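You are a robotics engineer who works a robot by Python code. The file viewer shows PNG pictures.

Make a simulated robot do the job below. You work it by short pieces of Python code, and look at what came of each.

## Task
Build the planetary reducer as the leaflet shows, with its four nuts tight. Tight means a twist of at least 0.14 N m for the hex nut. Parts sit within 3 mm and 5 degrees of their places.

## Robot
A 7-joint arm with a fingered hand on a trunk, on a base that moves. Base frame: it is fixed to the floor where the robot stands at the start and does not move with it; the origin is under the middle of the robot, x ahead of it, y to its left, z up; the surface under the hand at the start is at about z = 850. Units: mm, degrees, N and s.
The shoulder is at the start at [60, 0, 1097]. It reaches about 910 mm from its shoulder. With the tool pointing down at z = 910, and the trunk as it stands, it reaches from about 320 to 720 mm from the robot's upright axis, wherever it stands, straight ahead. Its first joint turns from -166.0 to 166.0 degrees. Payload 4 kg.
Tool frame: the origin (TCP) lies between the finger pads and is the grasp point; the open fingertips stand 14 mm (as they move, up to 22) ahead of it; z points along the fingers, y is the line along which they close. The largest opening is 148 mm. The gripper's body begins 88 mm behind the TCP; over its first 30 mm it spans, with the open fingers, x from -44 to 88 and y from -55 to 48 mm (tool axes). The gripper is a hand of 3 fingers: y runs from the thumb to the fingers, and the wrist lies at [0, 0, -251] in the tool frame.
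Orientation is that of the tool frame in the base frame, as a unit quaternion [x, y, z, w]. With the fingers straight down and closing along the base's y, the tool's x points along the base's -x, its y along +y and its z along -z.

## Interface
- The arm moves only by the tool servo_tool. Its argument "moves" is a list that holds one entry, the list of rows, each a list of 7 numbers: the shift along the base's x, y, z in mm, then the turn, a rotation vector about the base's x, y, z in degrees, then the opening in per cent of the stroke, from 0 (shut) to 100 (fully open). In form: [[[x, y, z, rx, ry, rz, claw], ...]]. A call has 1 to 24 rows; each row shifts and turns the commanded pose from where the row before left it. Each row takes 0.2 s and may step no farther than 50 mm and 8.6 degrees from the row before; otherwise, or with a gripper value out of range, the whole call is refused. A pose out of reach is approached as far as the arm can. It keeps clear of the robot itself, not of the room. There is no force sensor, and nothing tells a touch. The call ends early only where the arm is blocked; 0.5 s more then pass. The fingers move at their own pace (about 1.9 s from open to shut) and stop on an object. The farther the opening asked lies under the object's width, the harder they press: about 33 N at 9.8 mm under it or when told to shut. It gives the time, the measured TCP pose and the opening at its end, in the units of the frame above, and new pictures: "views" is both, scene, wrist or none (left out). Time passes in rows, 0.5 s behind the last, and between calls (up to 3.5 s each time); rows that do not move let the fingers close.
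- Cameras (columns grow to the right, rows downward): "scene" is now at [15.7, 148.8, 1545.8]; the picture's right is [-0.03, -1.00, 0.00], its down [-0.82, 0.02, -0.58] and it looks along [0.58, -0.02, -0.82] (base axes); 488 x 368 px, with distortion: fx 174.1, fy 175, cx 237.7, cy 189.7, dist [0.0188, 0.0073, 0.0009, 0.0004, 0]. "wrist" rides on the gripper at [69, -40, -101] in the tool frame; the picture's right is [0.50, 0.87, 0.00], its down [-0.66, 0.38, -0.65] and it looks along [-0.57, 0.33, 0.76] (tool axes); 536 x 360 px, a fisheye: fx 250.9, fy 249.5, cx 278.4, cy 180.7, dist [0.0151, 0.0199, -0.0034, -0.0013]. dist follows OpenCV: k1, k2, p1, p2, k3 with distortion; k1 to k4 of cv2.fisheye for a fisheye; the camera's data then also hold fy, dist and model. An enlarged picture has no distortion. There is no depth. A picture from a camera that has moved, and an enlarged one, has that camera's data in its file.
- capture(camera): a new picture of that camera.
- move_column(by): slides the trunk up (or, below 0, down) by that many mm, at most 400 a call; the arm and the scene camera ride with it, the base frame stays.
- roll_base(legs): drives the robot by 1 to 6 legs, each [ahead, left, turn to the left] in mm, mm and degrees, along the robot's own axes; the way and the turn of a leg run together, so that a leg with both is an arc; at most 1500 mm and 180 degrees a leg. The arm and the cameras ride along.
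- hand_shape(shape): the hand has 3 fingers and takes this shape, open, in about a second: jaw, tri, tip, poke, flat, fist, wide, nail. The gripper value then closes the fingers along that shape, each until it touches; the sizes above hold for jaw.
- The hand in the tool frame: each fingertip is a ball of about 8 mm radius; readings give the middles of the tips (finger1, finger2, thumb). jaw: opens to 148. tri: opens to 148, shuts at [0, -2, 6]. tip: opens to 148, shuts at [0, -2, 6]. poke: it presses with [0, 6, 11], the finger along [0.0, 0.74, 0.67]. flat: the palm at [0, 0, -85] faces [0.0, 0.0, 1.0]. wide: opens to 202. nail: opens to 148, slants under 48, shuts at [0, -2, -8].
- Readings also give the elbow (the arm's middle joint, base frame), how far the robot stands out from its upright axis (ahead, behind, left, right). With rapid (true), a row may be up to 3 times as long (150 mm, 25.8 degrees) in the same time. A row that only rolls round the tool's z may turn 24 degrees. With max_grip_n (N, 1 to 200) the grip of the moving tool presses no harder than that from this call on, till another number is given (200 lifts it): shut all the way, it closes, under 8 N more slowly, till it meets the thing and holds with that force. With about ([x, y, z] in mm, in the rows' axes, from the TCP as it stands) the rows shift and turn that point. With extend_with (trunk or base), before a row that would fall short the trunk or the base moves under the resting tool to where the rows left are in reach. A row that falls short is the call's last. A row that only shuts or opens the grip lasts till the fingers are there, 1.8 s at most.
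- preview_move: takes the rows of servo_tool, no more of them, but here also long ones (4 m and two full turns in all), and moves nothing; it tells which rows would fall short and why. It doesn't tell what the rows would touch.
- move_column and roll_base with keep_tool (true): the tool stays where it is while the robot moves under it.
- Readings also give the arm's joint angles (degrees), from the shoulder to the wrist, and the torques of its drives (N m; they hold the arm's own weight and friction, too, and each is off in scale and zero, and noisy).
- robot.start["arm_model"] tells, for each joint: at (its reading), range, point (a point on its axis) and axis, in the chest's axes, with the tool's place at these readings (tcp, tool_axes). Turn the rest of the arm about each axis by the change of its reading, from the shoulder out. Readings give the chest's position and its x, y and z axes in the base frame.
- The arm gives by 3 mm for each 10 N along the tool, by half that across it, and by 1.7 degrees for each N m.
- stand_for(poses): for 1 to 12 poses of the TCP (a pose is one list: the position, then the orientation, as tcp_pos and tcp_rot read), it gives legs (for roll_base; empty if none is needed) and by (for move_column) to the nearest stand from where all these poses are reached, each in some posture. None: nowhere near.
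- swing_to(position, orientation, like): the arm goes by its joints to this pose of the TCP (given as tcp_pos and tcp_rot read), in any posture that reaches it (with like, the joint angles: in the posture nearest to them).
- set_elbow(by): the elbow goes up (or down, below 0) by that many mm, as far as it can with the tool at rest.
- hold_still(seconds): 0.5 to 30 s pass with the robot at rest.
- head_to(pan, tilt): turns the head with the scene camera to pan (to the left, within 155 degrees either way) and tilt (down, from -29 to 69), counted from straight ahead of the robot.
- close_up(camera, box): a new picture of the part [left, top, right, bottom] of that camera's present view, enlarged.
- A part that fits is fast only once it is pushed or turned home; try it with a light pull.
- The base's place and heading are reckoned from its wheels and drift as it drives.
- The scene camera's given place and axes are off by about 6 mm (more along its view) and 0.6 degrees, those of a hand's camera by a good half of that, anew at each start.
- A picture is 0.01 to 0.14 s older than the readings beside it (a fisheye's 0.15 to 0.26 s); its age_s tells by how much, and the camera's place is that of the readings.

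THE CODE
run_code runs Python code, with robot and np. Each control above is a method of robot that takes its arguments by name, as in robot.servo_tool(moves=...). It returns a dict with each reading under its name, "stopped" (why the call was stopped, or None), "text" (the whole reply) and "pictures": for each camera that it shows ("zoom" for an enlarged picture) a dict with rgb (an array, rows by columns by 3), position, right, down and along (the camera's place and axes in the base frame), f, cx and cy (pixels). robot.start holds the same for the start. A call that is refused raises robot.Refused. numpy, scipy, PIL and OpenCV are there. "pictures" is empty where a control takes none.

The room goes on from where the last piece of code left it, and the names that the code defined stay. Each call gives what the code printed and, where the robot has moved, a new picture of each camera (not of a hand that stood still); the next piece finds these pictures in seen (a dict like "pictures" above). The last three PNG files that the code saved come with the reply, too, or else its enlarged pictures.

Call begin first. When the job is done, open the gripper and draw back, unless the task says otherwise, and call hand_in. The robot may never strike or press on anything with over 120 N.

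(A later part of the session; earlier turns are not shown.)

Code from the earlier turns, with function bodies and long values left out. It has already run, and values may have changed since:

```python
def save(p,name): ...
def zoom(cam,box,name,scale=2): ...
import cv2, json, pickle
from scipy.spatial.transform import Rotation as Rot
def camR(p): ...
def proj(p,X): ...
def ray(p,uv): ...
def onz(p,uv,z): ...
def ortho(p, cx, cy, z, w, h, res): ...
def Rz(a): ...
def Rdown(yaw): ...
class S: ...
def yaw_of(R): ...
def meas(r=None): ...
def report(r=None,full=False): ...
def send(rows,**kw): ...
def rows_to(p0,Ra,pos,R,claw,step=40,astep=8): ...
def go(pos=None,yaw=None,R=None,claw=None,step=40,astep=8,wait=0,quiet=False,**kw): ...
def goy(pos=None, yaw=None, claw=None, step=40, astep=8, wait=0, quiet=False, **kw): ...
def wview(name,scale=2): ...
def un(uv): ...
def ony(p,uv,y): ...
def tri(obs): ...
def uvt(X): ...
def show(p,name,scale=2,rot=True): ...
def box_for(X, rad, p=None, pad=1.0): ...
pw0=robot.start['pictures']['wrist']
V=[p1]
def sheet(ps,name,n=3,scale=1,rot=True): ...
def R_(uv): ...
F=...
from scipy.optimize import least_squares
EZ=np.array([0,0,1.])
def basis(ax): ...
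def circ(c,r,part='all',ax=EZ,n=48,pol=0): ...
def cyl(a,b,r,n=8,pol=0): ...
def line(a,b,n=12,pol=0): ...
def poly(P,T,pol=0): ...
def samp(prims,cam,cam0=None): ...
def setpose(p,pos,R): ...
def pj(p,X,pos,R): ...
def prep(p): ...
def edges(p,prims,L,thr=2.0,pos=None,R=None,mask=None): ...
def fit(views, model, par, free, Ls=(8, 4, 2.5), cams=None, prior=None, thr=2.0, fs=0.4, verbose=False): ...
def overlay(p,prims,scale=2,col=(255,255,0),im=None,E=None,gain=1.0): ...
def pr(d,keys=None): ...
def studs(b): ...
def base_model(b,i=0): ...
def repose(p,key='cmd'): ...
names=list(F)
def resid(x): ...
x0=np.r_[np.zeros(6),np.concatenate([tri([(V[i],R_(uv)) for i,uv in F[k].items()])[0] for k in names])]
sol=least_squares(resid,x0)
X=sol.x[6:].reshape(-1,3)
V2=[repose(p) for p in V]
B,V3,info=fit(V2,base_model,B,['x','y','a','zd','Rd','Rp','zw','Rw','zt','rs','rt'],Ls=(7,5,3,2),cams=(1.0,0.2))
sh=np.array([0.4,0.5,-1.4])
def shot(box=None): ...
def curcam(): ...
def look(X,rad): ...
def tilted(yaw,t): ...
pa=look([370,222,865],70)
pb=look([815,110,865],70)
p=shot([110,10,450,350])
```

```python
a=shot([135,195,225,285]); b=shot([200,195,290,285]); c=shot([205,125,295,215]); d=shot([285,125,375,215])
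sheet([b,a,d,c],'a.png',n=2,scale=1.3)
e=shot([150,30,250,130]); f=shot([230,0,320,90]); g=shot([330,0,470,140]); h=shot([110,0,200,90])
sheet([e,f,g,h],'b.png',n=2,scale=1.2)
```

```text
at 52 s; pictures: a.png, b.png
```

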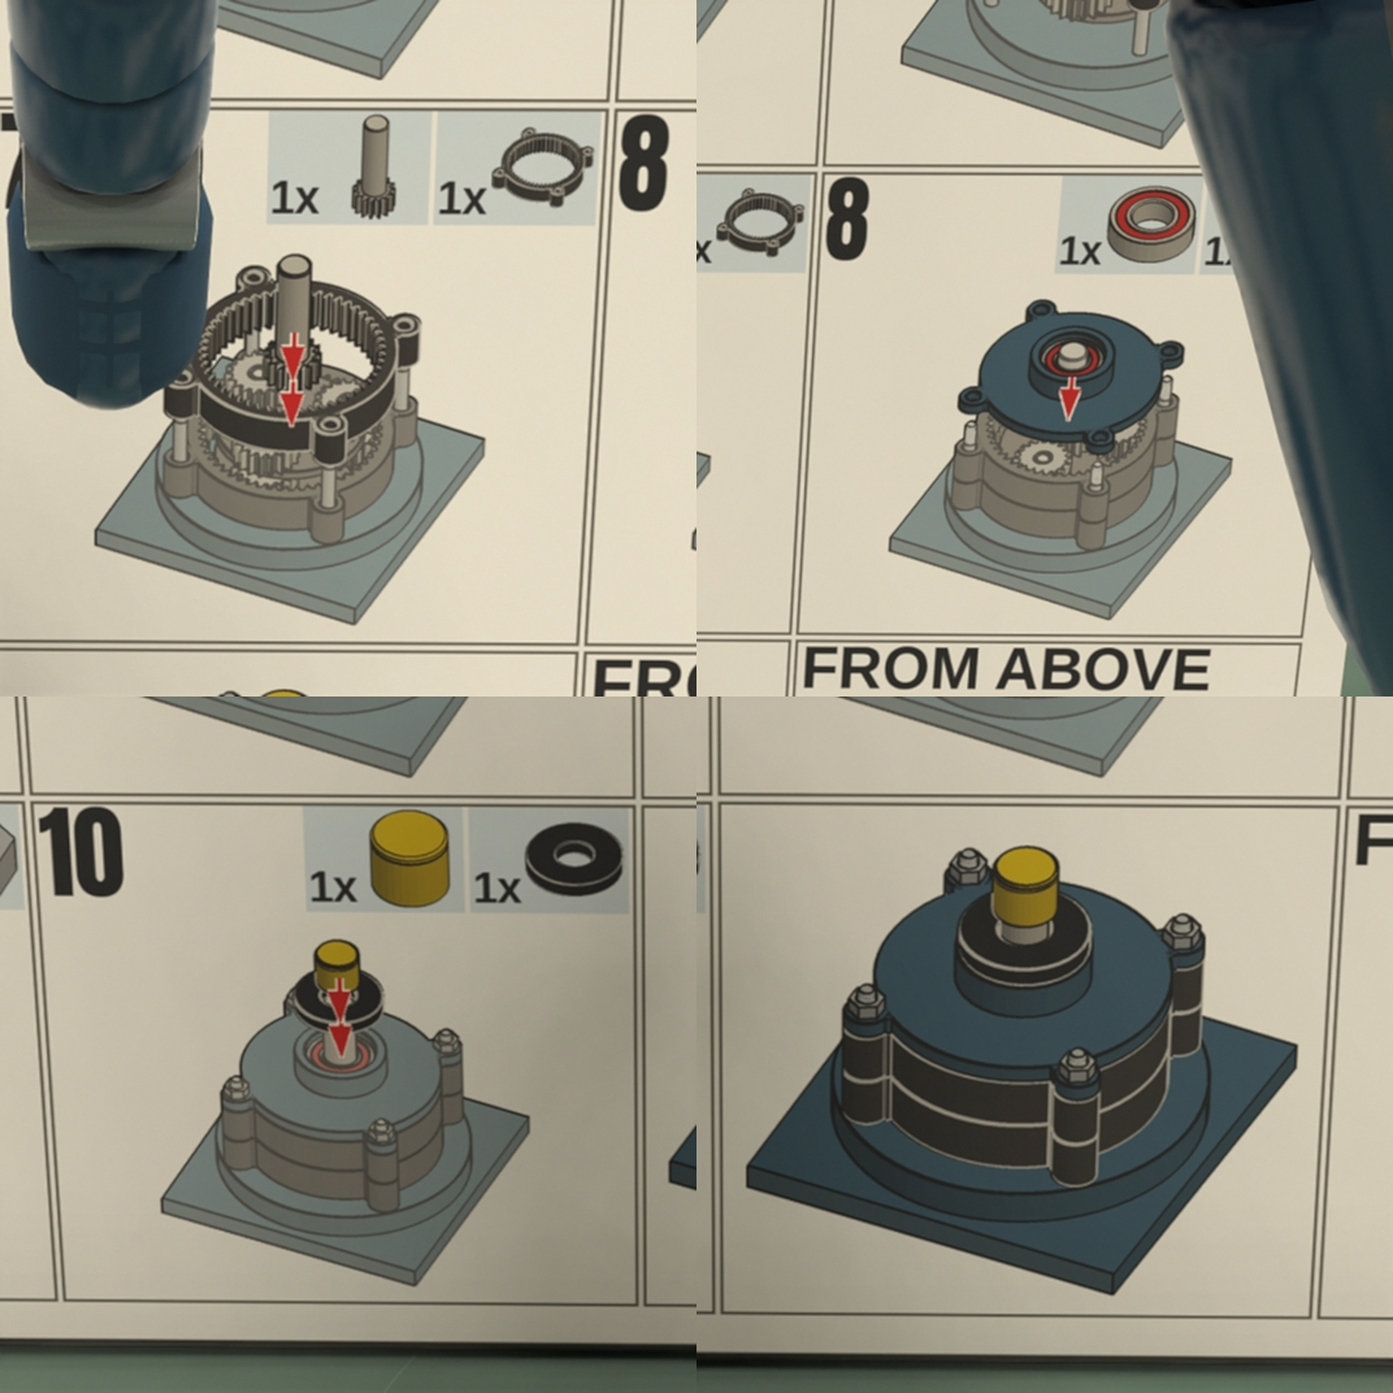

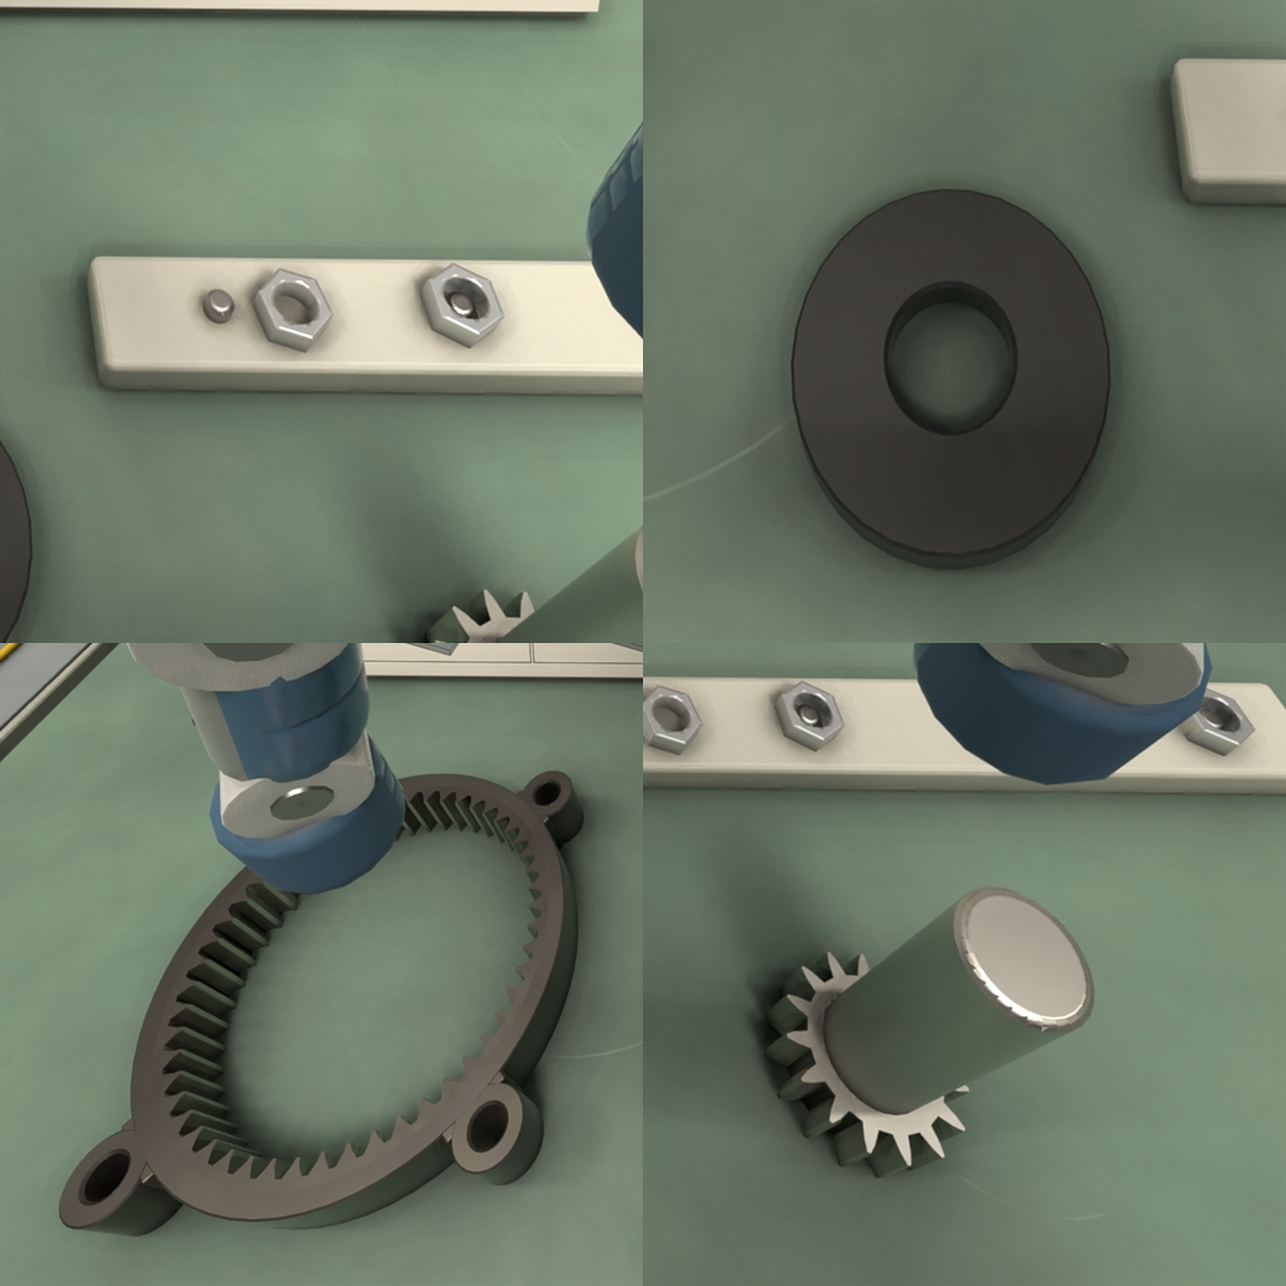

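```python
go([470,300,1060],R=Rdown(-12)); S.yaw=-12
goy([520,40,1000],yaw=-30)
ims=[]
for shp in ('jaw','tri','tip','nail'):
    r=robot.hand_shape(shape=shp); S.last=r; S.claw=100
    print(shp,r['gripper_width'],r['fingertips'])
    for c in (85,60,40,28,15,9,0):
        r=goy(claw=c,quiet=True); print('  ',c,r['gripper_width'],r['fingertips'])
        if c in (28,9): ims.append(shot([190,90,370,270]))
    goy(claw=100,quiet=True)
sheet(ims,'a.png',n=4,scale=0.7)
```

```text
t=53 cmd [ 470.  300. 1060.] yaw -12.0 | err [ 0.1  2.1 -0.2] [ 0.32 -0.26  0.18] | w 147.7 | stop None
t=55 cmd [ 520.   40. 1000.] yaw -30.0 | err [0.1 1.3 0.8] [0.03 0.11 0.09] | w 147.7 | stop None
jaw 147.7 [[70.2, 40.9, 5.9], [-70.9, 41.4, 5.6], [-0.1, -82.9, 6.1]]
   85 120.9 [[61.5, 35.3, 5.8], [-60.7, 35.6, 6.4], [-0.2, -70.7, 5.9]]
   60 88.0 [[45.4, 25.9, 5.9], [-44.8, 25.7, 6.3], [-0.5, -51.7, 5.9]]
   40 52.2 [[25.8, 14.2, 3.9], [-25.6, 14.5, 4.3], [0.8, -32.4, 5.3]]
   28 39.3 [[24.7, 14.6, 5.6], [-24.3, 13.4, 6.6], [0.7, -28.8, 6.0]]
   15 21.5 [[17.3, 10.2, 5.8], [-15.8, 10.6, 6.3], [0.7, -19.3, 5.8]]
   9 12.3 [[11.5, 7.2, 5.7], [-12.4, 7.1, 6.6], [0.4, -13.7, 6.6]]
   0 0.3 [[5.5, 3.0, 6.4], [-4.2, 2.9, 6.1], [0.5, -4.6, 6.8]]
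tri 147.0 [[70.1, 41.1, 6.0], [-71.8, 41.2, 6.0], [0.0, -81.3, 6.0]]
   85 120.9 [[56.0, 33.4, 6.7], [-56.5, 32.6, 7.7], [-0.4, -67.7, 5.5]]
   60 88.0 [[44.2, 26.1, 6.4], [-43.7, 25.4, 5.8], [0.0, -51.7, 5.3]]
   40 58.9 [[31.2, 18.2, 5.1], [-31.4, 17.7, 4.3], [0.1, -37.5, 4.7]]
   28 42.0 [[25.2, 14.1, 5.7], [-25.5, 15.0, 5.5], [0.6, -28.6, 6.5]]
   15 21.3 [[14.6, 7.9, 6.4], [-15.1, 8.8, 5.3], [-0.1, -18.7, 6.7]]
   9 12.4 [[7.9, 4.3, 3.5], [-7.7, 5.2, 3.8], [-0.2, -10.9, 4.4]]
   0 0.0 [[4.7, 4.6, 6.5], [-4.7, 2.8, 6.1], [0.2, -4.6, 5.4]]
tip 147.5 [[71.1, 41.5, 5.9], [-70.7, 40.5, 6.7], [0.7, -82.5, 5.6]]
   85 118.5 [[61.2, 35.5, 5.6], [-60.1, 35.3, 6.3], [-0.1, -71.5, 6.5]]
   60 89.5 [[44.8, 26.4, 5.8], [-44.9, 25.9, 6.0], [-0.1, -53.0, 6.1]]
   40 59.0 [[32.1, 18.7, 6.4], [-31.6, 19.2, 5.9], [0.3, -36.9, 6.5]]
   28 40.2 [[23.3, 13.8, 5.1], [-24.2, 13.9, 5.3], [1.0, -27.3, 6.4]]
   15 21.1 [[16.5, 10.5, 5.9], [-17.3, 9.7, 6.3], [-0.3, -18.9, 5.7]]
   9 12.9 [[9.6, 5.4, 3.9], [-8.6, 5.3, 4.8], [0.2, -10.8, 4.2]]
   0 0.0 [[4.6, 2.7, 5.6], [-5.3, 2.9, 6.1], [-0.1, -6.1, 5.6]]
nail 147.3 [[71.0, 41.1, 6.2], [-70.7, 40.8, 5.6], [0.1, -82.0, 5.8]]
   85 123.0 [[57.0, 33.1, 6.7], [-56.6, 33.3, 6.5], [-0.2, -68.7, 7.1]]
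   60 89.5 [[44.7, 25.9, 6.6], [-45.2, 26.3, 6.0], [-0.4, -53.3, 5.8]]
   40 61.5 [[28.1, 16.1, -1.2], [-26.8, 16.6, -0.2], [0.5, -33.8, -1.5]]
   28 40.5 [[23.8, 13.9, -8.0], [-24.4, 14.0, -8.2], [0.4, -28.4, -8.0]]
   15 22.3 [[16.6, 9.9, -7.9], [-15.4, 9.4, -7.8], [0.0, -18.3, -7.8]]
   9 13.1 [[11.8, 7.6, -9.2], [-11.9, 7.2, -7.6], [-0.2, -15.2, -7.7]]
   0 0.0 [[6.2, 4.5, -9.1], [-6.3, 3.3, -9.1], [-0.6, -5.7, -8.6]]
at 99 s; pictures: scene, wrist, a.png
```

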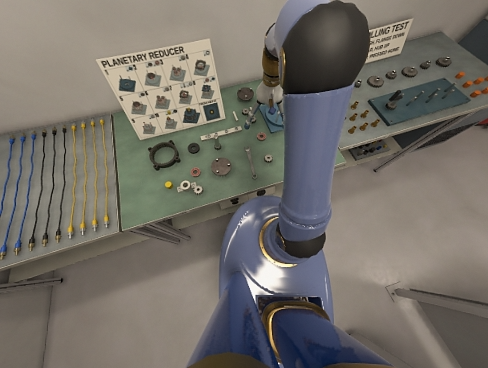

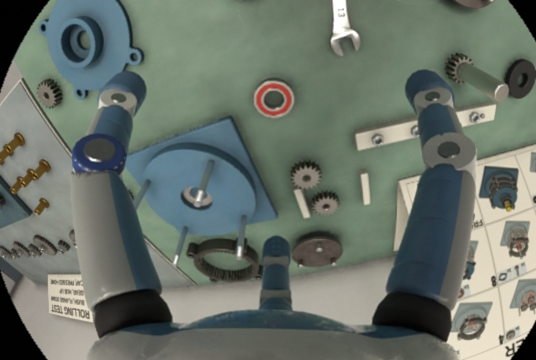

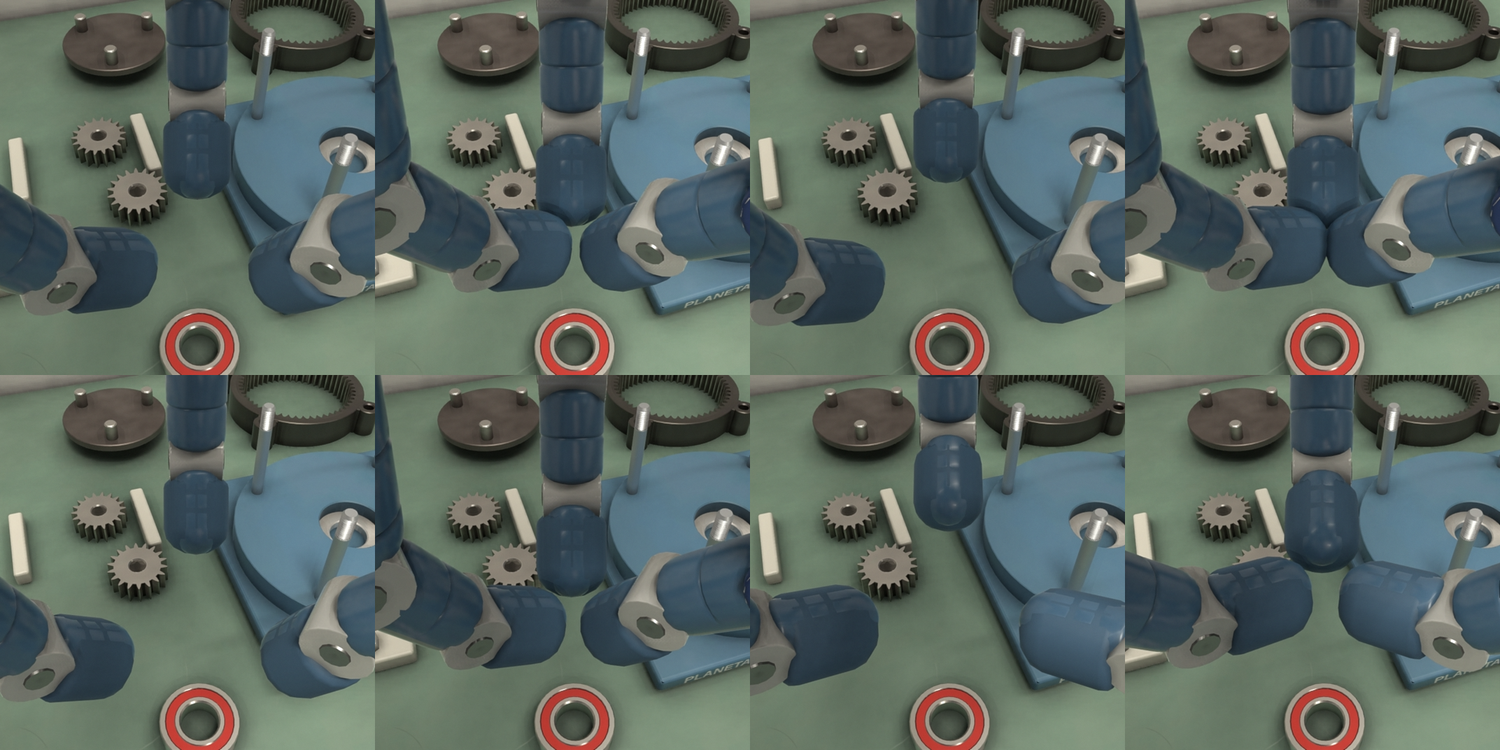

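```python
r=robot.hand_shape(shape='tri'); S.last=r; S.claw=100
def bear_model(q,i=0):
    c=lambda z:[q['x'],q['y'],z]
    return [circ(c(q['z']),q['r1'],n=36),circ(c(q['z']),q['r2'],n=30),circ(c(q['z']-q['ch']),q['R'],(100,260),n=20),circ(c(q['z']-q['h']+q['ch']),q['R'],(-60,60),n=16)]
print(tri([(V3[4],R_((946-536,776-536))),(V3[5],R_((1313-1072,720-536))),(V3[0],R_((123,512)))]))
pb1=look([530,40,858],35)
X=tri([(V3[4],R_((946-536,776-536))),(V3[5],R_((1313-1072,720-536))),(V3[0],R_((123,512)))])[0]
q=dict(x=X[0],y=X[1],z=X[2],r1=18,r2=13,R=21,h=12,ch=0.4)
q,_,info=fit([V3[4],V3[5],V3[0],V3[3]],bear_model,q,['x','y','z','r1','r2','R','h'],Ls=(3,2,1.5)); pr(q); print(info['inl'])
q2,_,info=fit([pb1],bear_model,q,['x','y'],Ls=(12,6,3)); pr(q2); print(info['inl'])
sheet([overlay(pb1,bear_model(q2),1),overlay(V3[4],bear_model(q),1),overlay(V3[5],bear_model(q),1)],'a.png')
```

```text
(array([540.64,  38.52, 854.96]), [1.1, 0.8, 1.19])
{'x': 538.45, 'y': 39.92, 'z': 851.76, 'r1': 18.44, 'r2': 13.1, 'R': 21.31, 'h': 13.32, 'ch': 0.4}
[0.8627450980392157, 0.8333333333333334, 0.5882352941176471, 0.6176470588235294]
{'x': 539.35, 'y': 39.62, 'z': 851.76, 'r1': 18.44, 'r2': 13.1, 'R': 21.31, 'h': 13.32, 'ch': 0.4}
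[0.22549019607843138]
at 100 s; pictures: scene, wrist, a.png
```

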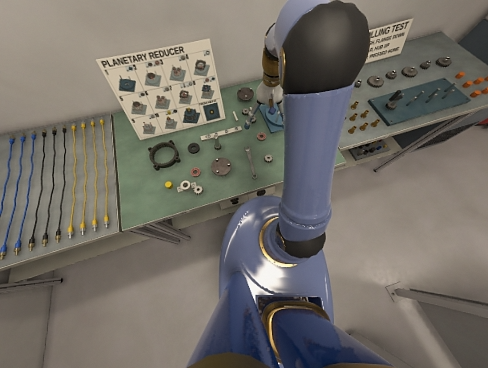

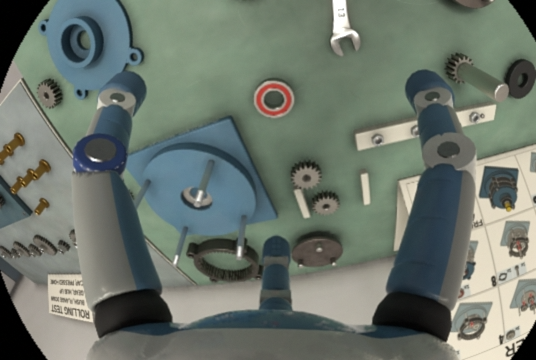

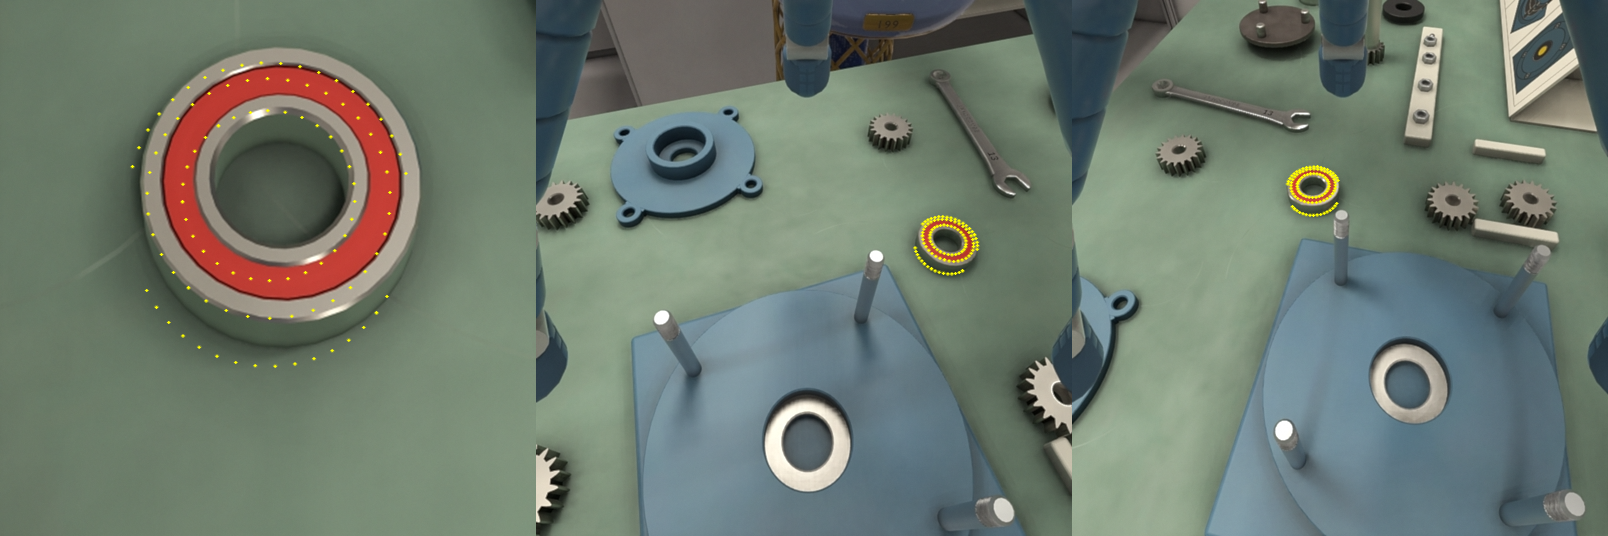

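```python
src=r'''
def score(p,prims,sig=1.5):
    key='_g%.1f'%sig
    if key not in p:
        im=cv2.GaussianBlur(np.asarray(p['rgb']).astype(np.float32),(0,0),sig)
        p[key]=(cv2.Sobel(im,cv2.CV_32F,1,0,ksize=3)/8*sig,cv2.Sobel(im,cv2.CV_32F,0,1,ksize=3)/8*sig)
    gx,gy=p[key]; pos=np.asarray(p['position'],float); R=np.array([p['right'],p['down'],p['along']]).T
    P,T,I=samp(prims,pos); return score_pts(p,P,T,gx,gy,pos,R)
def score_pts(p,P,T,gx,gy,pos,R):
    u=pj(p,P,pos,R); t=pj(p,P+0.05*T,pos,R)-u; t/=np.linalg.norm(t,axis=1)[:,None]+1e-12
    H,W=gx.shape[:2]; ok=(u[:,0]>1)&(u[:,0]<W-2)&(u[:,1]>1)&(u[:,1]<H-2); ui=np.clip(np.round(u).astype(int),0,[W-1,H-1])
    if p.get('mask') is not None: ok&=~p['mask'][ui[:,1],ui[:,0]]
    a=gx[ui[:,1],ui[:,0]]; b=gy[ui[:,1],ui[:,0]]
    gn=np.sqrt(((a*t[:,1:2]-b*t[:,0:1])**2).mean(1)); gt=np.sqrt(((a*t[:,0:1]+b*t[:,1:2])**2).mean(1))
    return float((np.sqrt(np.maximum(gn-gt,0))*ok).mean())
def search(ps,model,par,grid,sig=2.0):
    import itertools
    if isinstance(ps,dict): ps=[ps]
    best=(-1,None); keys=list(grid)
    for d in itertools.product(*[grid[k] for k in keys]):
        q=dict(par)
        for k,v in zip(keys,d): q[k]=par[k]+v
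        s=sum(score(p,model(q,i),sig) for i,p in enumerate(ps))
        if s>best[0]: best=(s,q)
    return best[1]
def rng(a,s): n=int(round(a/s)); return np.arange(-n,n+1)*s
def ppmm(p,X): return p['f']/float((np.asarray(X,float)-p['position'])@np.asarray(p['along']))
'''
open('vis.py','a').write(src); exec(src)
q.update(h=10,r1=18.3)
q2=search(pb1,bear_model,q,dict(x=rng(5,0.5),y=rng(5,0.5)),2.5)
q2,_,info=fit([pb1],bear_model,q2,['x','y','r1','r2','R','h'],Ls=(8,4,3)); pr(q2); print(info['inl'])
def plate_model(b,i=0):
    M=base_model(b); a=np.radians(b['a']); ex=np.array([np.cos(a),np.sin(a),0]); ey=np.array([-np.sin(a),np.cos(a),0]); c=np.array([b['x'],b['y'],0])
    cam=V3[i]['position'] if isinstance(i,int) else i
    for d,e in ((ex,ey),(-ex,ey),(ey,ex),(-ey,ex)):
        if (cam-c)@d>b['w']+10: M.append(line(c+d*b['w']-e*75+EZ*b['z0'],c+d*b['w']+e*75+EZ*b['z0'],30))
        else: M.append(line(c+d*(b['w']-.3)-e*75+EZ*(b['zp']-.3),c+d*(b['w']-.3)+e*75+EZ*(b['zp']-.3),30))
    M.append(circ([b['x'],b['y'],b['zp']],b['Rd'],(-40,40),n=20))
    return M
Bq=dict(B,w=85,zp=855,z0=843); Bq['x']-=.4;Bq['y']-=.5
Bq=search(V3,plate_model,Bq,dict(w=rng(6,1),zp=rng(4,1)),1.5);Bq=search(V3,plate_model,Bq,dict(z0=rng(5,1)),1.5)
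Bq,_,info=fit(V3,plate_model,Bq,['w','zp','z0'],Ls=(3,2)); pr(Bq)
sheet([overlay(pb1,bear_model(q2),1),overlay(V3[0],plate_model(Bq,0),1),overlay(V3[2],plate_model(Bq,2),1)],'a.png')
```

```text
{'x': 541.98, 'y': 37.58, 'z': 851.76, 'r1': 18.52, 'r2': 13.06, 'R': 21.23, 'h': 12.1, 'ch': 0.4}
[0.9509803921568627]
{'x': 668.25, 'y': -65.04, 'a': 17.57, 'Rs': 70.0, 'zd': 869.73, 'Rd': 80.03, 'Rp': 22.04, 'zw': 859.78, 'Rw': 13.29, 'zt': 939.84, 'rs': 4.02, 'rt': 3.03, 'w': 87.49, 'zp': 852.62, 'z0': 844.98}
at 100 s; pictures: a.png
```

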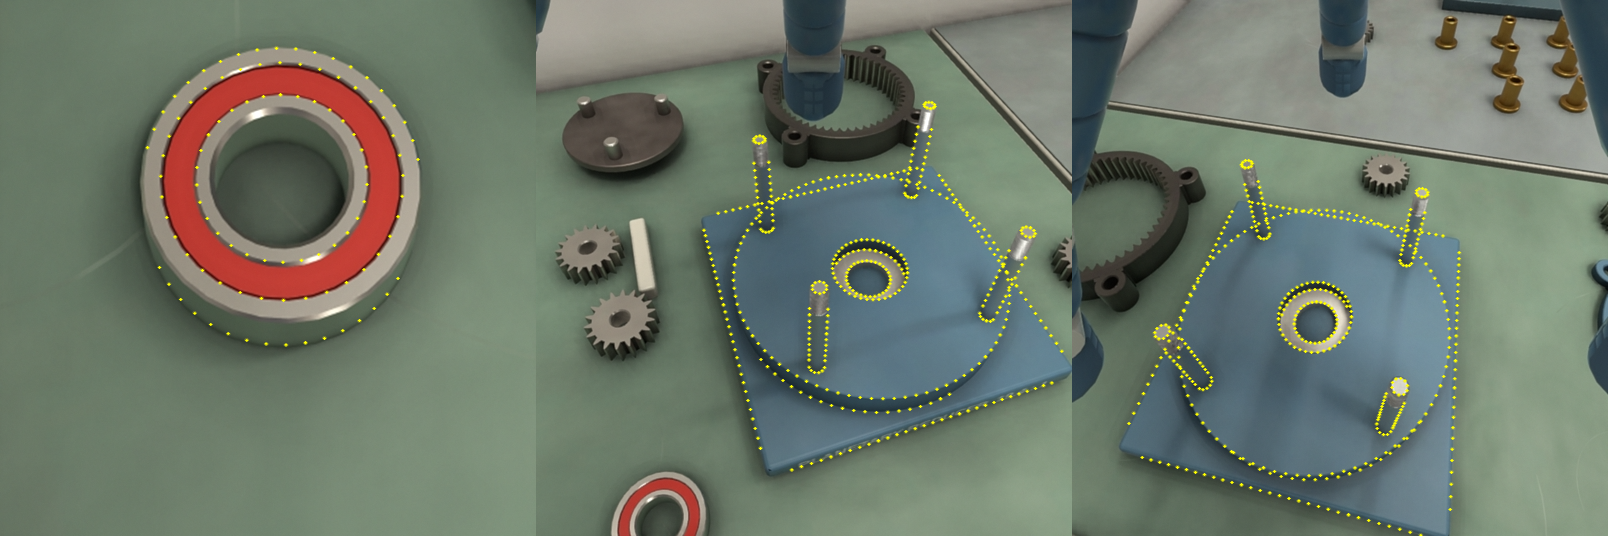

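```python
src=r'''
ZT=842.0
def frame(q):
    R=Rot.from_rotvec([q.get('tx',0),q.get('ty',0),0],degrees=True).as_matrix()@Rz(q.get('a',0)); c=np.array([q['x'],q['y'],q['z']])
    return c,R
def bear_model(q,i=0):
    c,R=frame(q); ax=R[:,2]; C=lambda z:c+z*ax
    return [circ(C(0),18.35,n=36,ax=ax),circ(C(-.2),12.95,n=30,ax=ax),circ(C(-.4),21,(100,260),n=20,ax=ax),circ(C(-11.6),21,(-55,55),n=16,ax=ax)]
def W(mm): return float(np.clip(mm/1.48,0,100))
def grip(mm=None,n=None,wait=3):
    kw={} if n is None else dict(max_grip_n=n)
    c=0 if mm is None else W(mm)
    r=send([[0]*6+[c]]*(1+wait),**kw); print('  grip w',r['gripper_width'],r['fingertips'],'stop',r['stopped']); return r
def locate(model,par,rad,free=('x','y'),span=4,p=None,Ls=(8,4,3)):
    p=p or look([par['x'],par['y'],par['z']],rad); k=ppmm(p,[par['x'],par['y'],par['z']]); st=max(3/k,span/10)
    q=search(p,model,par,dict(x=rng(span,st),y=rng(span,st)),max(1.5,st*k*0.8)) if span else par
    q,_,info=fit([p],model,q,list(free),Ls=Ls); print('  locate',{k:round(float(q[k]),2) for k in free},'inl %.2f mad %.2f'%(info['inl'][0],info['mad'][0])); return q,p
'''
open('vis.py','a').write(src); exec(src)
b1=dict(x=541.3,y=37.8,z=ZT+12)
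grip(62)
goy([b1['x'],b1['y'],900],yaw=-30,wait=2)
b1,p=locate(bear_model,b1,32,free=('x','y','z'))
b1['z']=ZT+12
b1,p=locate(bear_model,b1,32,p=p)
show(overlay(p,bear_model(b1),1),'a.png',1)
```

```text
grip w 61.5 [[34.5, 18.3, 5.3], [-34.0, 19.7, 5.0], [0.1, -40.3, 5.7]] stop None
t=103 cmd [541.3  37.8 900. ] yaw -30.0 | err [-1.4  2.1  0.5] [-0.19  0.17  0.09] | w 61.5 | stop None
  locate {'x': 540.77, 'y': 37.64, 'z': 856.4} inl 0.96 mad 0.26
  locate {'x': 541.7, 'y': 37.59} inl 0.44 mad 0.79
at 103 s; pictures: scene, wrist, a.png
```

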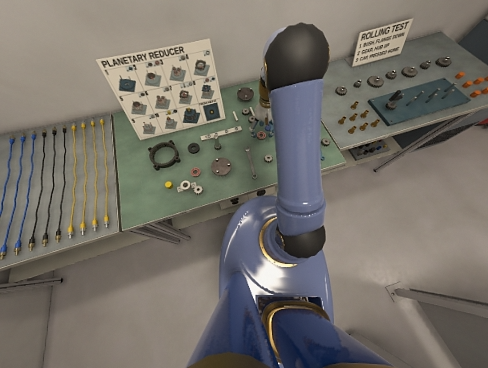

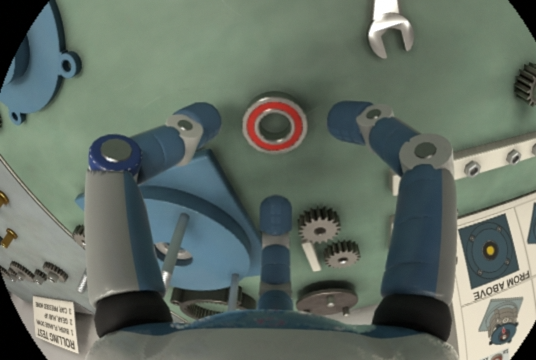

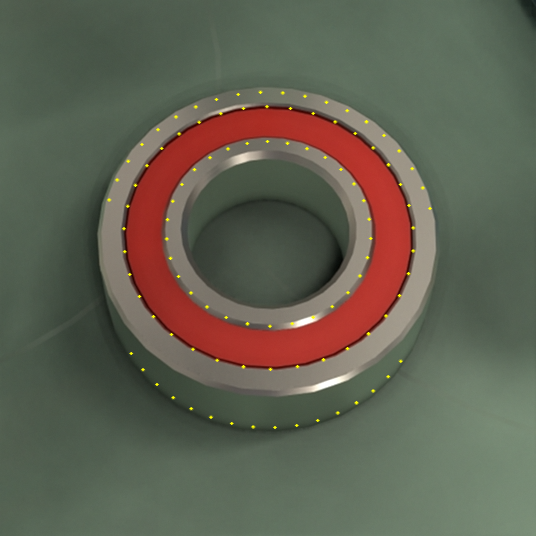

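```python
def bear2(q,i=0):
    c,R=frame(q); ax=R[:,2]; C=lambda z:c+z*ax
    return [circ(C(0),q['r1'],n=36,ax=ax),circ(C(-.2),q['r2'],n=30,ax=ax),circ(C(-.4),q['R'],(100,260),n=20,ax=ax),circ(C(-q['h']+.4),q['R'],(-55,55),n=16,ax=ax)]
VB=[p,pb1]
for pos,yaw in (([500,38,900],-30),([520,70,900],-90),([541,60,960],-150),([570,45,990],-210)):
    goy([S.pos[0],S.pos[1],max(S.pos[2],pos[2])],quiet=True); goy(pos,yaw=yaw,wait=2); VB.append(look([541,38,850],34))
qq=dict(x=541,y=37.7,z=855.5,r1=18.35,r2=12.95,R=21,h=12)
VB2=[]
for v in VB:
    q1,_=locate(bear2,qq,0,free=('x','y','z'),p=v); d=np.array([q1['x']-qq['x'],q1['y']-qq['y'],q1['z']-qq['z']]); VB2.append(setpose(v,v['position']-d,camR(v)))
qq2,VB3,info=fit(VB2,bear2,qq,['r1','r2','h'],Ls=(4,3),cams=(2,0.01)); pr(qq2); print(info['inl'])
# scale s of the bearing and its place, from the commanded camera places
A=[];b=[]
for v,w in zip(VB,VB3):
    d=w['position']-np.array([qq['x'],qq['y'],qq['z']])
    for k in range(3): A.append(list(np.eye(3)[k])+[d[k]]); b.append(v['position'][k])
s=np.linalg.lstsq(np.array(A),np.array(b),rcond=None)[0]; print(s[:3],s[3]*21,(np.array(A)@s-b).reshape(-1,3))
```

```text
t=105 cmd [500.  38. 900.] yaw -30.0 | err [0.5 1.7 1.5] [-0.11  0.03  0.2 ] | w 61.5 | stop None
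t=107 cmd [520.  70. 900.] yaw -90.0 | err [0.1 2.  1.9] [0.16 0.32 0.32] | w 61.5 | stop None
t=110 cmd [541.  60. 960.] yaw -150.0 | err [ 1.   3.3 -0.3] [ 0.19  0.17 -0.09] | w 61.5 | stop None
t=113 cmd [570.  45. 990.] yaw 150.0 | err [-0.1  0.7  0.1] [ 0.11 -0.03  0.09] | w 61.5 | stop None
  locate {'x': 540.76, 'y': 37.64, 'z': 856.4} inl 0.96 mad 0.25
  locate {'x': 540.95, 'y': 37.63, 'z': 854.4} inl 0.95 mad 0.23
  locate {'x': 561.79, 'y': 29.42, 'z': 835.63} inl 0.03 mad 0.00
  locate {'x': 590.53, 'y': -40.13, 'z': 763.33} inl 0.04 mad 0.24
  locate {'x': 535.4, 'y': 39.41, 'z': 849.01} inl 0.04 mad 0.03
  locate {'x': 529.66, 'y': 39.34, 'z': 836.68} inl 0.04 mad 0.04
{'x': 541.0, 'y': 37.7, 'z': 855.5, 'r1': 18.37, 'r2': 12.94, 'R': 21.0, 'h': 12.3}
[0.9803921568627451, 0.9509803921568627, 0.0196078431372549, 0.029411764705882353, 0.0392156862745098, 0.029411764705882353]
[540.25  34.98 880.23] 16.215546325940352 [[ 17.01  -3.21  -8.82]
 [ 21.72  -3.71 -30.01]
 [ 10.18   2.58   7.04]
 [-26.94  33.84  62.95]
 [ -5.79 -24.08 -16.69]
 [-16.17  -5.42 -14.47]]
at 113 s; pictures: scene, wrist, 132_zoom.png, 135_zoom.png, 138_zoom.png
```

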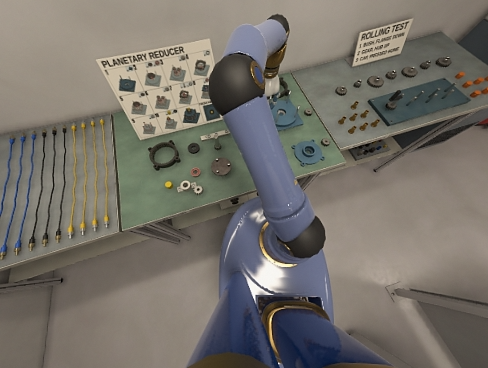

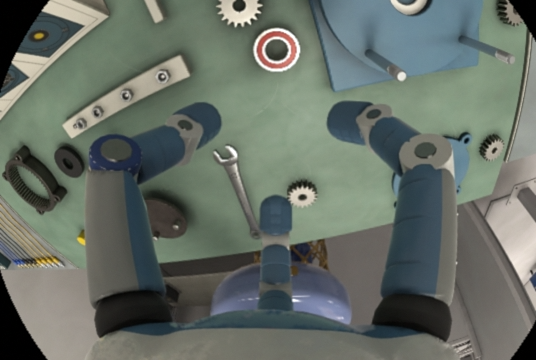

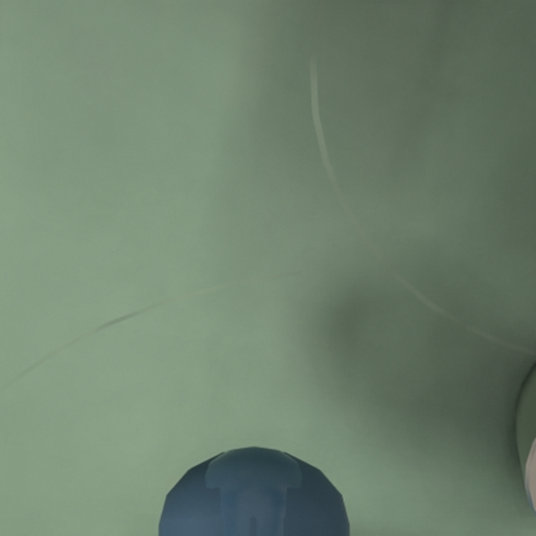

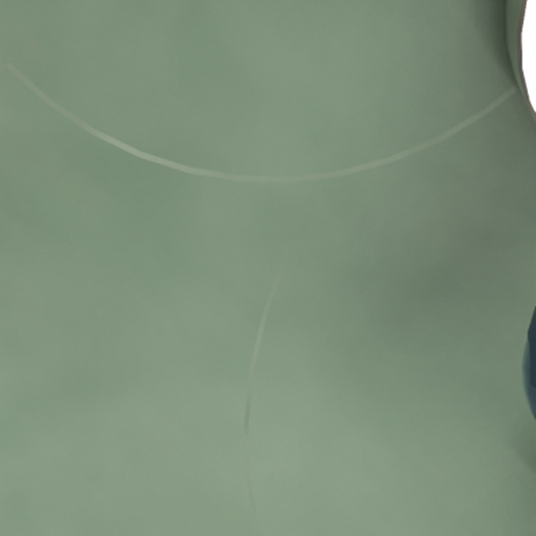

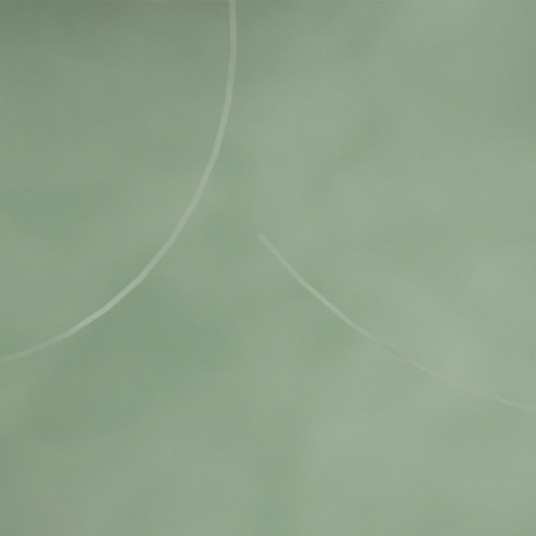

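```python
pw=shot(); X=onz(pw,[[277,49]],855)[0]; print(X)
pn=look(X,34)
sheet(VB[:1]+VB[2:]+[pn],'a.png',n=3,scale=0.7)
q1,_=locate(bear_model,dict(x=X[0],y=X[1],z=855),0,free=('x','y','z'),p=pn)
show(pw,'b.png')
```

```text
[605.17  43.91 855.  ]
  locate {'x': 603.64, 'y': 44.24, 'z': 853.3} inl 0.85 mad 0.23
at 113 s; pictures: a.png, b.png
```

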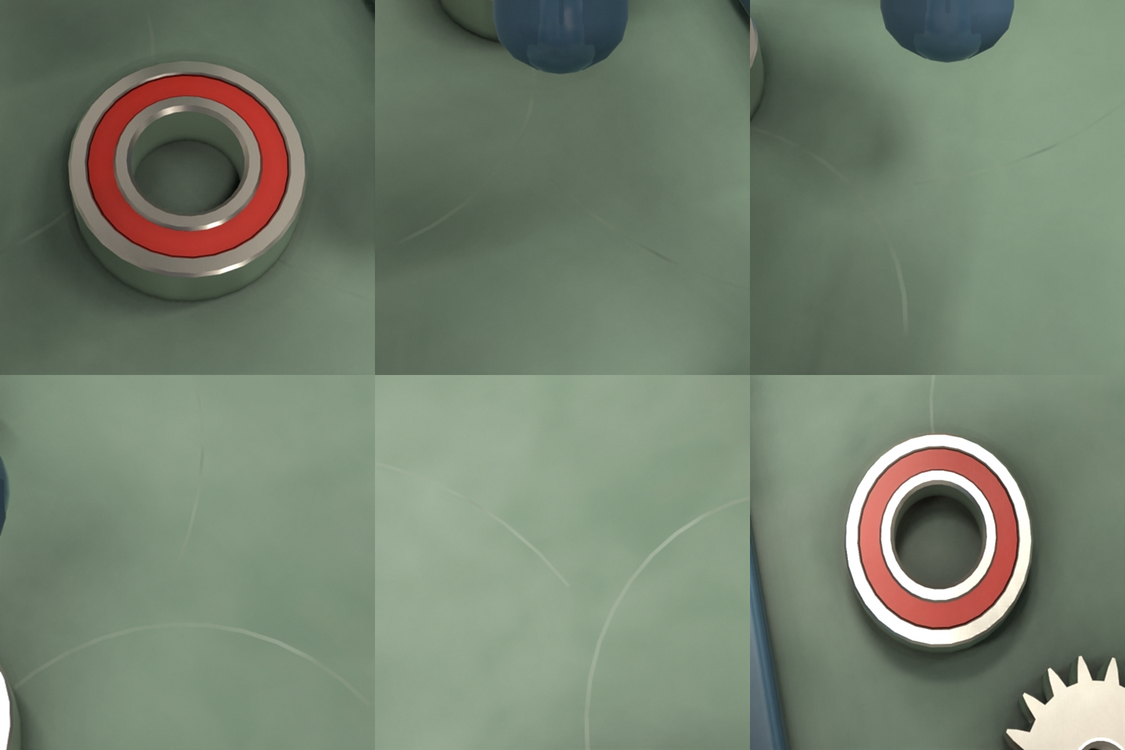

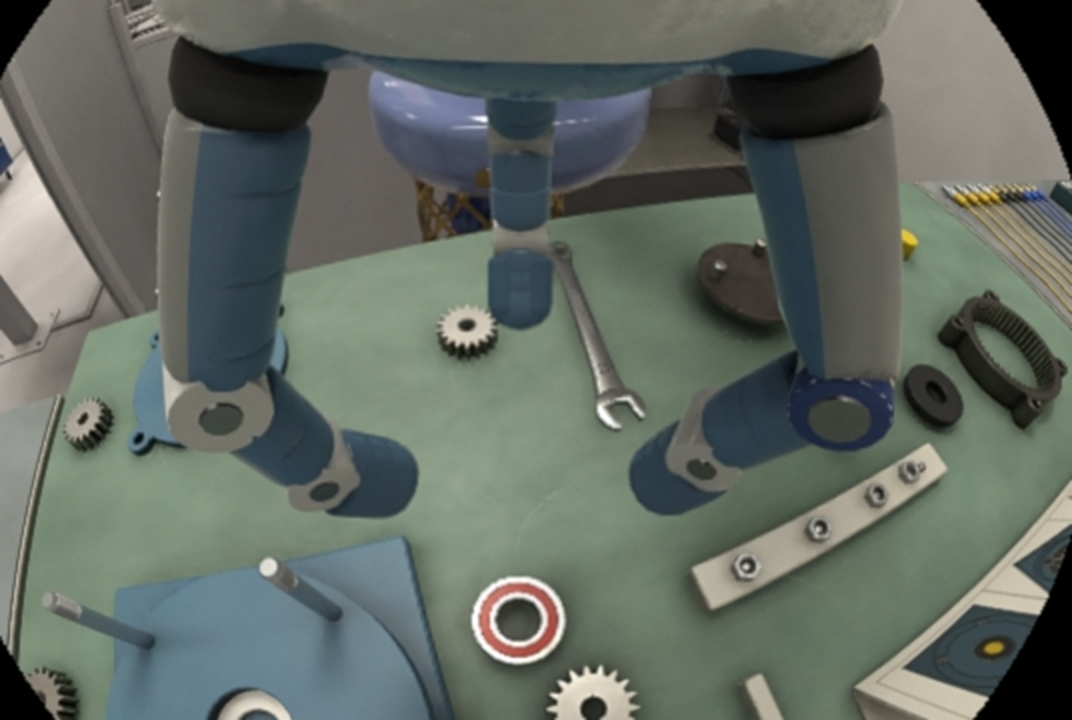

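```python
ct=setpose(dict(f=pw0['f'],fy=pw0['fy'],cx=pw0['cx'],cy=pw0['cy'],dist=pw0['dist']),S.ct,S.cR)
def fingerpt(uv,az,off):
    d=ray(ct,uv)[0]; e=np.array([np.cos(np.radians(az)),np.sin(np.radians(az)),0]); n=np.array([-e[1],e[0],0]); 
    if n@S.ct<0: n=-n
    t=(off-n@S.ct)/(n@d); X=S.ct+t*d; return round(X@e,1),round(X[2],1)
for nm,uvs in (('w62',[((425,150),30,12),((374,114),30,9),((115,150),270,12),((185,124),270,9)]),('w148',[((449,150),30,12),((433,97),30,9),((102,151),270,12),((116,98),270,9)])):
    print(nm,[fingerpt(*u) for u in uvs])
print('base joint',fingerpt((410,300),30,10),fingerpt((130,305),270,10))
goy([590,50,1000],yaw=-120)
goy([603.6,44.2,1000],yaw=-42)
goy([603.6,44.2,905],wait=2)
b1,p=locate(bear_model,dict(x=603.6,y=44.2,z=854.5),34,free=('x','y','z'))
```

```text
w62 [(np.float64(61.2), np.float64(-42.5)), (np.float64(54.8), np.float64(-6.2)), (np.float64(62.9), np.float64(-42.9)), (np.float64(48.1), np.float64(-8.8))]
w148 [(np.float64(67.5), np.float64(-46.8)), (np.float64(80.5), np.float64(-12.6)), (np.float64(66.2), np.float64(-45.7)), (np.float64(80.6), np.float64(-11.6))]
base joint (np.float64(40.8), np.float64(-82.6)) (np.float64(40.3), np.float64(-84.3))
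t=116 cmd [ 590.   50. 1000.] yaw -120.0 | err [ 0.6  3.  -0.1] [-0.02  0.26  0.26] | w 61.5 | stop None
t=118 cmd [ 603.6   44.2 1000. ] yaw -42.0 | err [-0.3  2.  -0.4] [ 0.13 -0.3   0.42] | w 61.5 | stop None
t=119 cmd [603.6  44.2 905. ] yaw -42.0 | err [0.5 2.7 0.1] [ 0.07 -0.15  0.16] | w 61.5 | stop None
  locate {'x': 599.88, 'y': 45.08, 'z': 856.21} inl 0.93 mad 0.20
at 119 s; pictures: scene, wrist, 145_zoom.png
```

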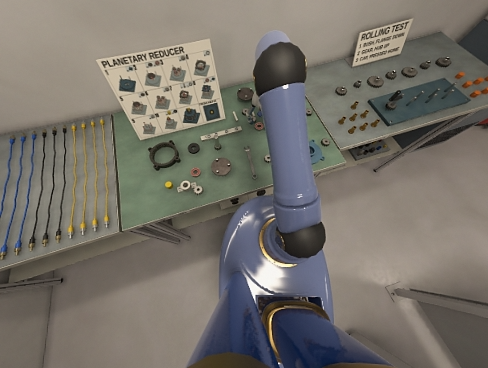

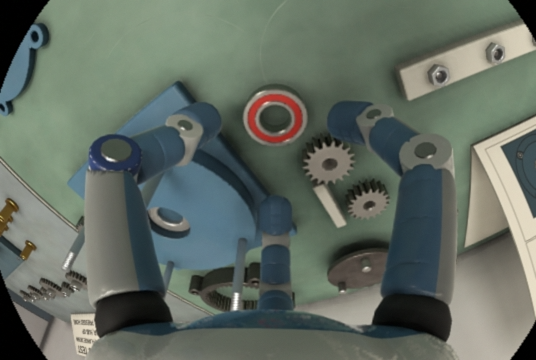

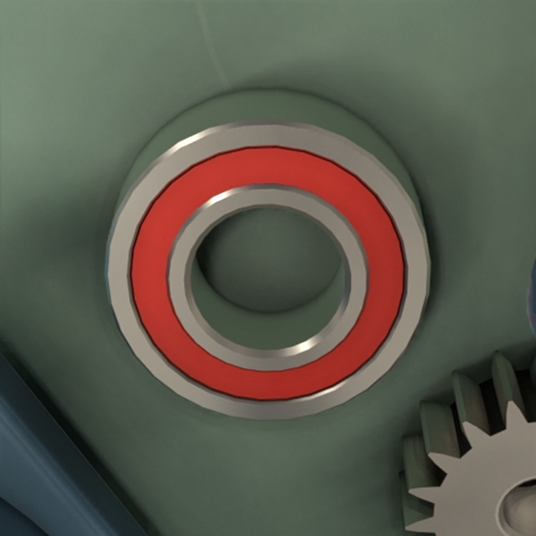

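```python
src=r'''
def finger_chain(r=None):
    r=r or S.last; out=[]
    for tip,az in zip(r['fingertips'],(30,150,270)):
        e=np.array([np.cos(np.radians(az)),np.sin(np.radians(az)),0]); rt=float(np.array(tip)@e); T=np.array([rt,tip[2]])
        Bj=np.array([40.5,-83.5]); rm=np.interp(rt,[5,20,40,82],[50,56,62,67]); Mj=np.array([rm,Bj[1]+np.sqrt(46**2-(rm-Bj[0])**2)])
        d=T-Mj; D=np.linalg.norm(d); D=min(D,54.5); a=(36.6**2-18**2+D*D)/(2*D); h=np.sqrt(max(36.6**2-a*a,0)); u=d/np.linalg.norm(d)
        Dj=Mj+a*u+h*np.array([u[1],-u[0]])
        out.append([q[0]*e+q[1]*EZ for q in (Bj,Mj,Dj,T)])
    return out
def finger_balls(r=None):
    Bs=[]
    for ch in finger_chain(r):
        for a,b,ra,rb in ((ch[0],ch[1],15,15),(ch[1],ch[2],13,12),(ch[2],ch[3],12.5,10.5)):
            for s in np.linspace(0,1,10): Bs.append(np.r_[a+s*(b-a),ra+s*(rb-ra)])
    return np.array(Bs)
def addmask(p,extra=None):
    H,Wd=p['rgb'].shape[:2]; j,i=np.meshgrid(np.arange(0,Wd,4),np.arange(0,H,4))
    pc=setpose(p,S.ct,S.cR); d=ray(pc,np.c_[j.ravel(),i.ravel()]); m=np.zeros(len(d),bool)
    Bs=finger_balls(); Bs=np.vstack([Bs,[0,0,-128,45]])
    if extra is not None: Bs=np.vstack([Bs,extra])
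    for b in Bs:
        v=b[:3]-S.ct; t=d@v; m|=(t>0)&(v@v-t*t<b[3]**2)
    p['mask']=cv2.resize(m.reshape(i.shape).astype(np.uint8),(Wd,H),interpolation=cv2.INTER_NEAREST)>0; return p
def look(X,rad,mask=True):
    p=shot(box_for(X,rad)); return addmask(p) if mask else p
def static_model(i=0): return base_model(B)
def camfix(p,model=None,span=2.5,Ls=(5,3,2),sig=(2,0.25),quiet=False):
    model=model or static_model; M=model(); best=(-1,None)
    P,T,I=samp(M,np.asarray(p['position'],float)); score(p,M,1.5); gx,gy=p['_g1.5']; R=camR(p)
    for dx in rng(span,0.5):
        for dy in rng(span,0.5):
            for dz in (-1.2,0,1.2):
                pos=p['position']+np.array([dx,dy,dz]); s=score_pts(p,P,T,gx,gy,pos,R)
                if s>best[0]: best=(s,pos)
    _,(v,),info=fit([setpose(p,best[1],R)],lambda q,i:M,{},[],Ls=Ls,cams=sig)
    t,Rt=p['cmd']; Rtool=camR(v)@S.cR.T; ttool=v['position']-Rtool@S.ct; v['tool']=(ttool,Rtool)
    if not quiet: print('  camfix: tool-cmd',ttool-t,Rot.from_matrix(Rtool@Rt.T).as_rotvec(degrees=True),'inl %.2f mad %.2f'%(info['inl'][0],info['mad'][0]))
    return v
def same(p,v):
    q=setpose(p,v['position'],camR(v)); q['tool']=v.get('tool'); return q
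def mview(p,prims=None,scale=1,gain=1.0):
    im=np.asarray(p['rgb']).astype(np.uint8).copy()
    if p.get('mask') is not None:
        cs,_=cv2.findContours(p['mask'].astype(np.uint8),cv2.RETR_LIST,cv2.CHAIN_APPROX_NONE); cv2.drawContours(im,cs,-1,(255,0,255),1)
    q=dict(p,rgb=im); return overlay(q,prims,scale,gain=gain) if prims else im
'''
open('vis.py','a').write(src); exec(src)
VB=[];ims=[]
for pos,yaw in (([570,-10,1000],-42),([620,20,1000],-120),([640,-10,1000],-210)):
    goy([S.pos[0],S.pos[1],1000],quiet=True); goy(pos,yaw=yaw,wait=2)
    v=camfix(look([B['x'],B['y'],890],100)); ims.append(mview(v,static_model()))
    VB.append(same(look([602,45,850],34),v))
VB2=[]; qq=dict(x=602,y=45,z=854,r1=18.35,r2=12.95,R=21,h=12)
for v in VB:
    q1,_=locate(bear2,qq,0,free=('x','y','z'),p=v); VB2.append((v,proj(v,[q1['x'],q1['y'],q1['z']])[0]))
print(tri(VB2)); sheet(ims,'a.png')
```

```text
t=121 cmd [ 570.  -10. 1000.] yaw -42.0 | err [0.5 2.  1.1] [ 0.07 -0.15  0.16] | w 61.5 | stop None
  camfix: tool-cmd [-1.24  2.52  0.91] [ 0.19 -0.22  0.33] inl 0.75 mad 0.27
t=124 cmd [ 620.   20. 1000.] yaw -120.0 | err [-0.6  1.4  0.6] [-0.14 -0.21  0.  ] | w 61.5 | stop None
  camfix: tool-cmd [0.27 3.22 0.14] [-0.2   0.01  0.21] inl 0.62 mad 0.18
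t=127 cmd [ 640.  -10. 1000.] yaw 150.0 | err [ 2.1  0.3 -0.2] [-0.05  0.25  0.09] | w 61.5 | stop None
  camfix: tool-cmd [1.73 2.35 0.  ] [0.  0.4 0.2] inl 0.79 mad 0.18
  locate {'x': 600.1, 'y': 48.72, 'z': 854.65} inl 0.68 mad 0.24
  locate {'x': 601.39, 'y': 49.31, 'z': 854.2} inl 0.85 mad 0.22
  locate {'x': 602.42, 'y': 48.29, 'z': 855.08} inl 0.49 mad 0.28
(array([601.15,  48.98, 852.37]), [0.11, 0.1, 0.05])
at 127 s; pictures: scene, wrist, a.png
```

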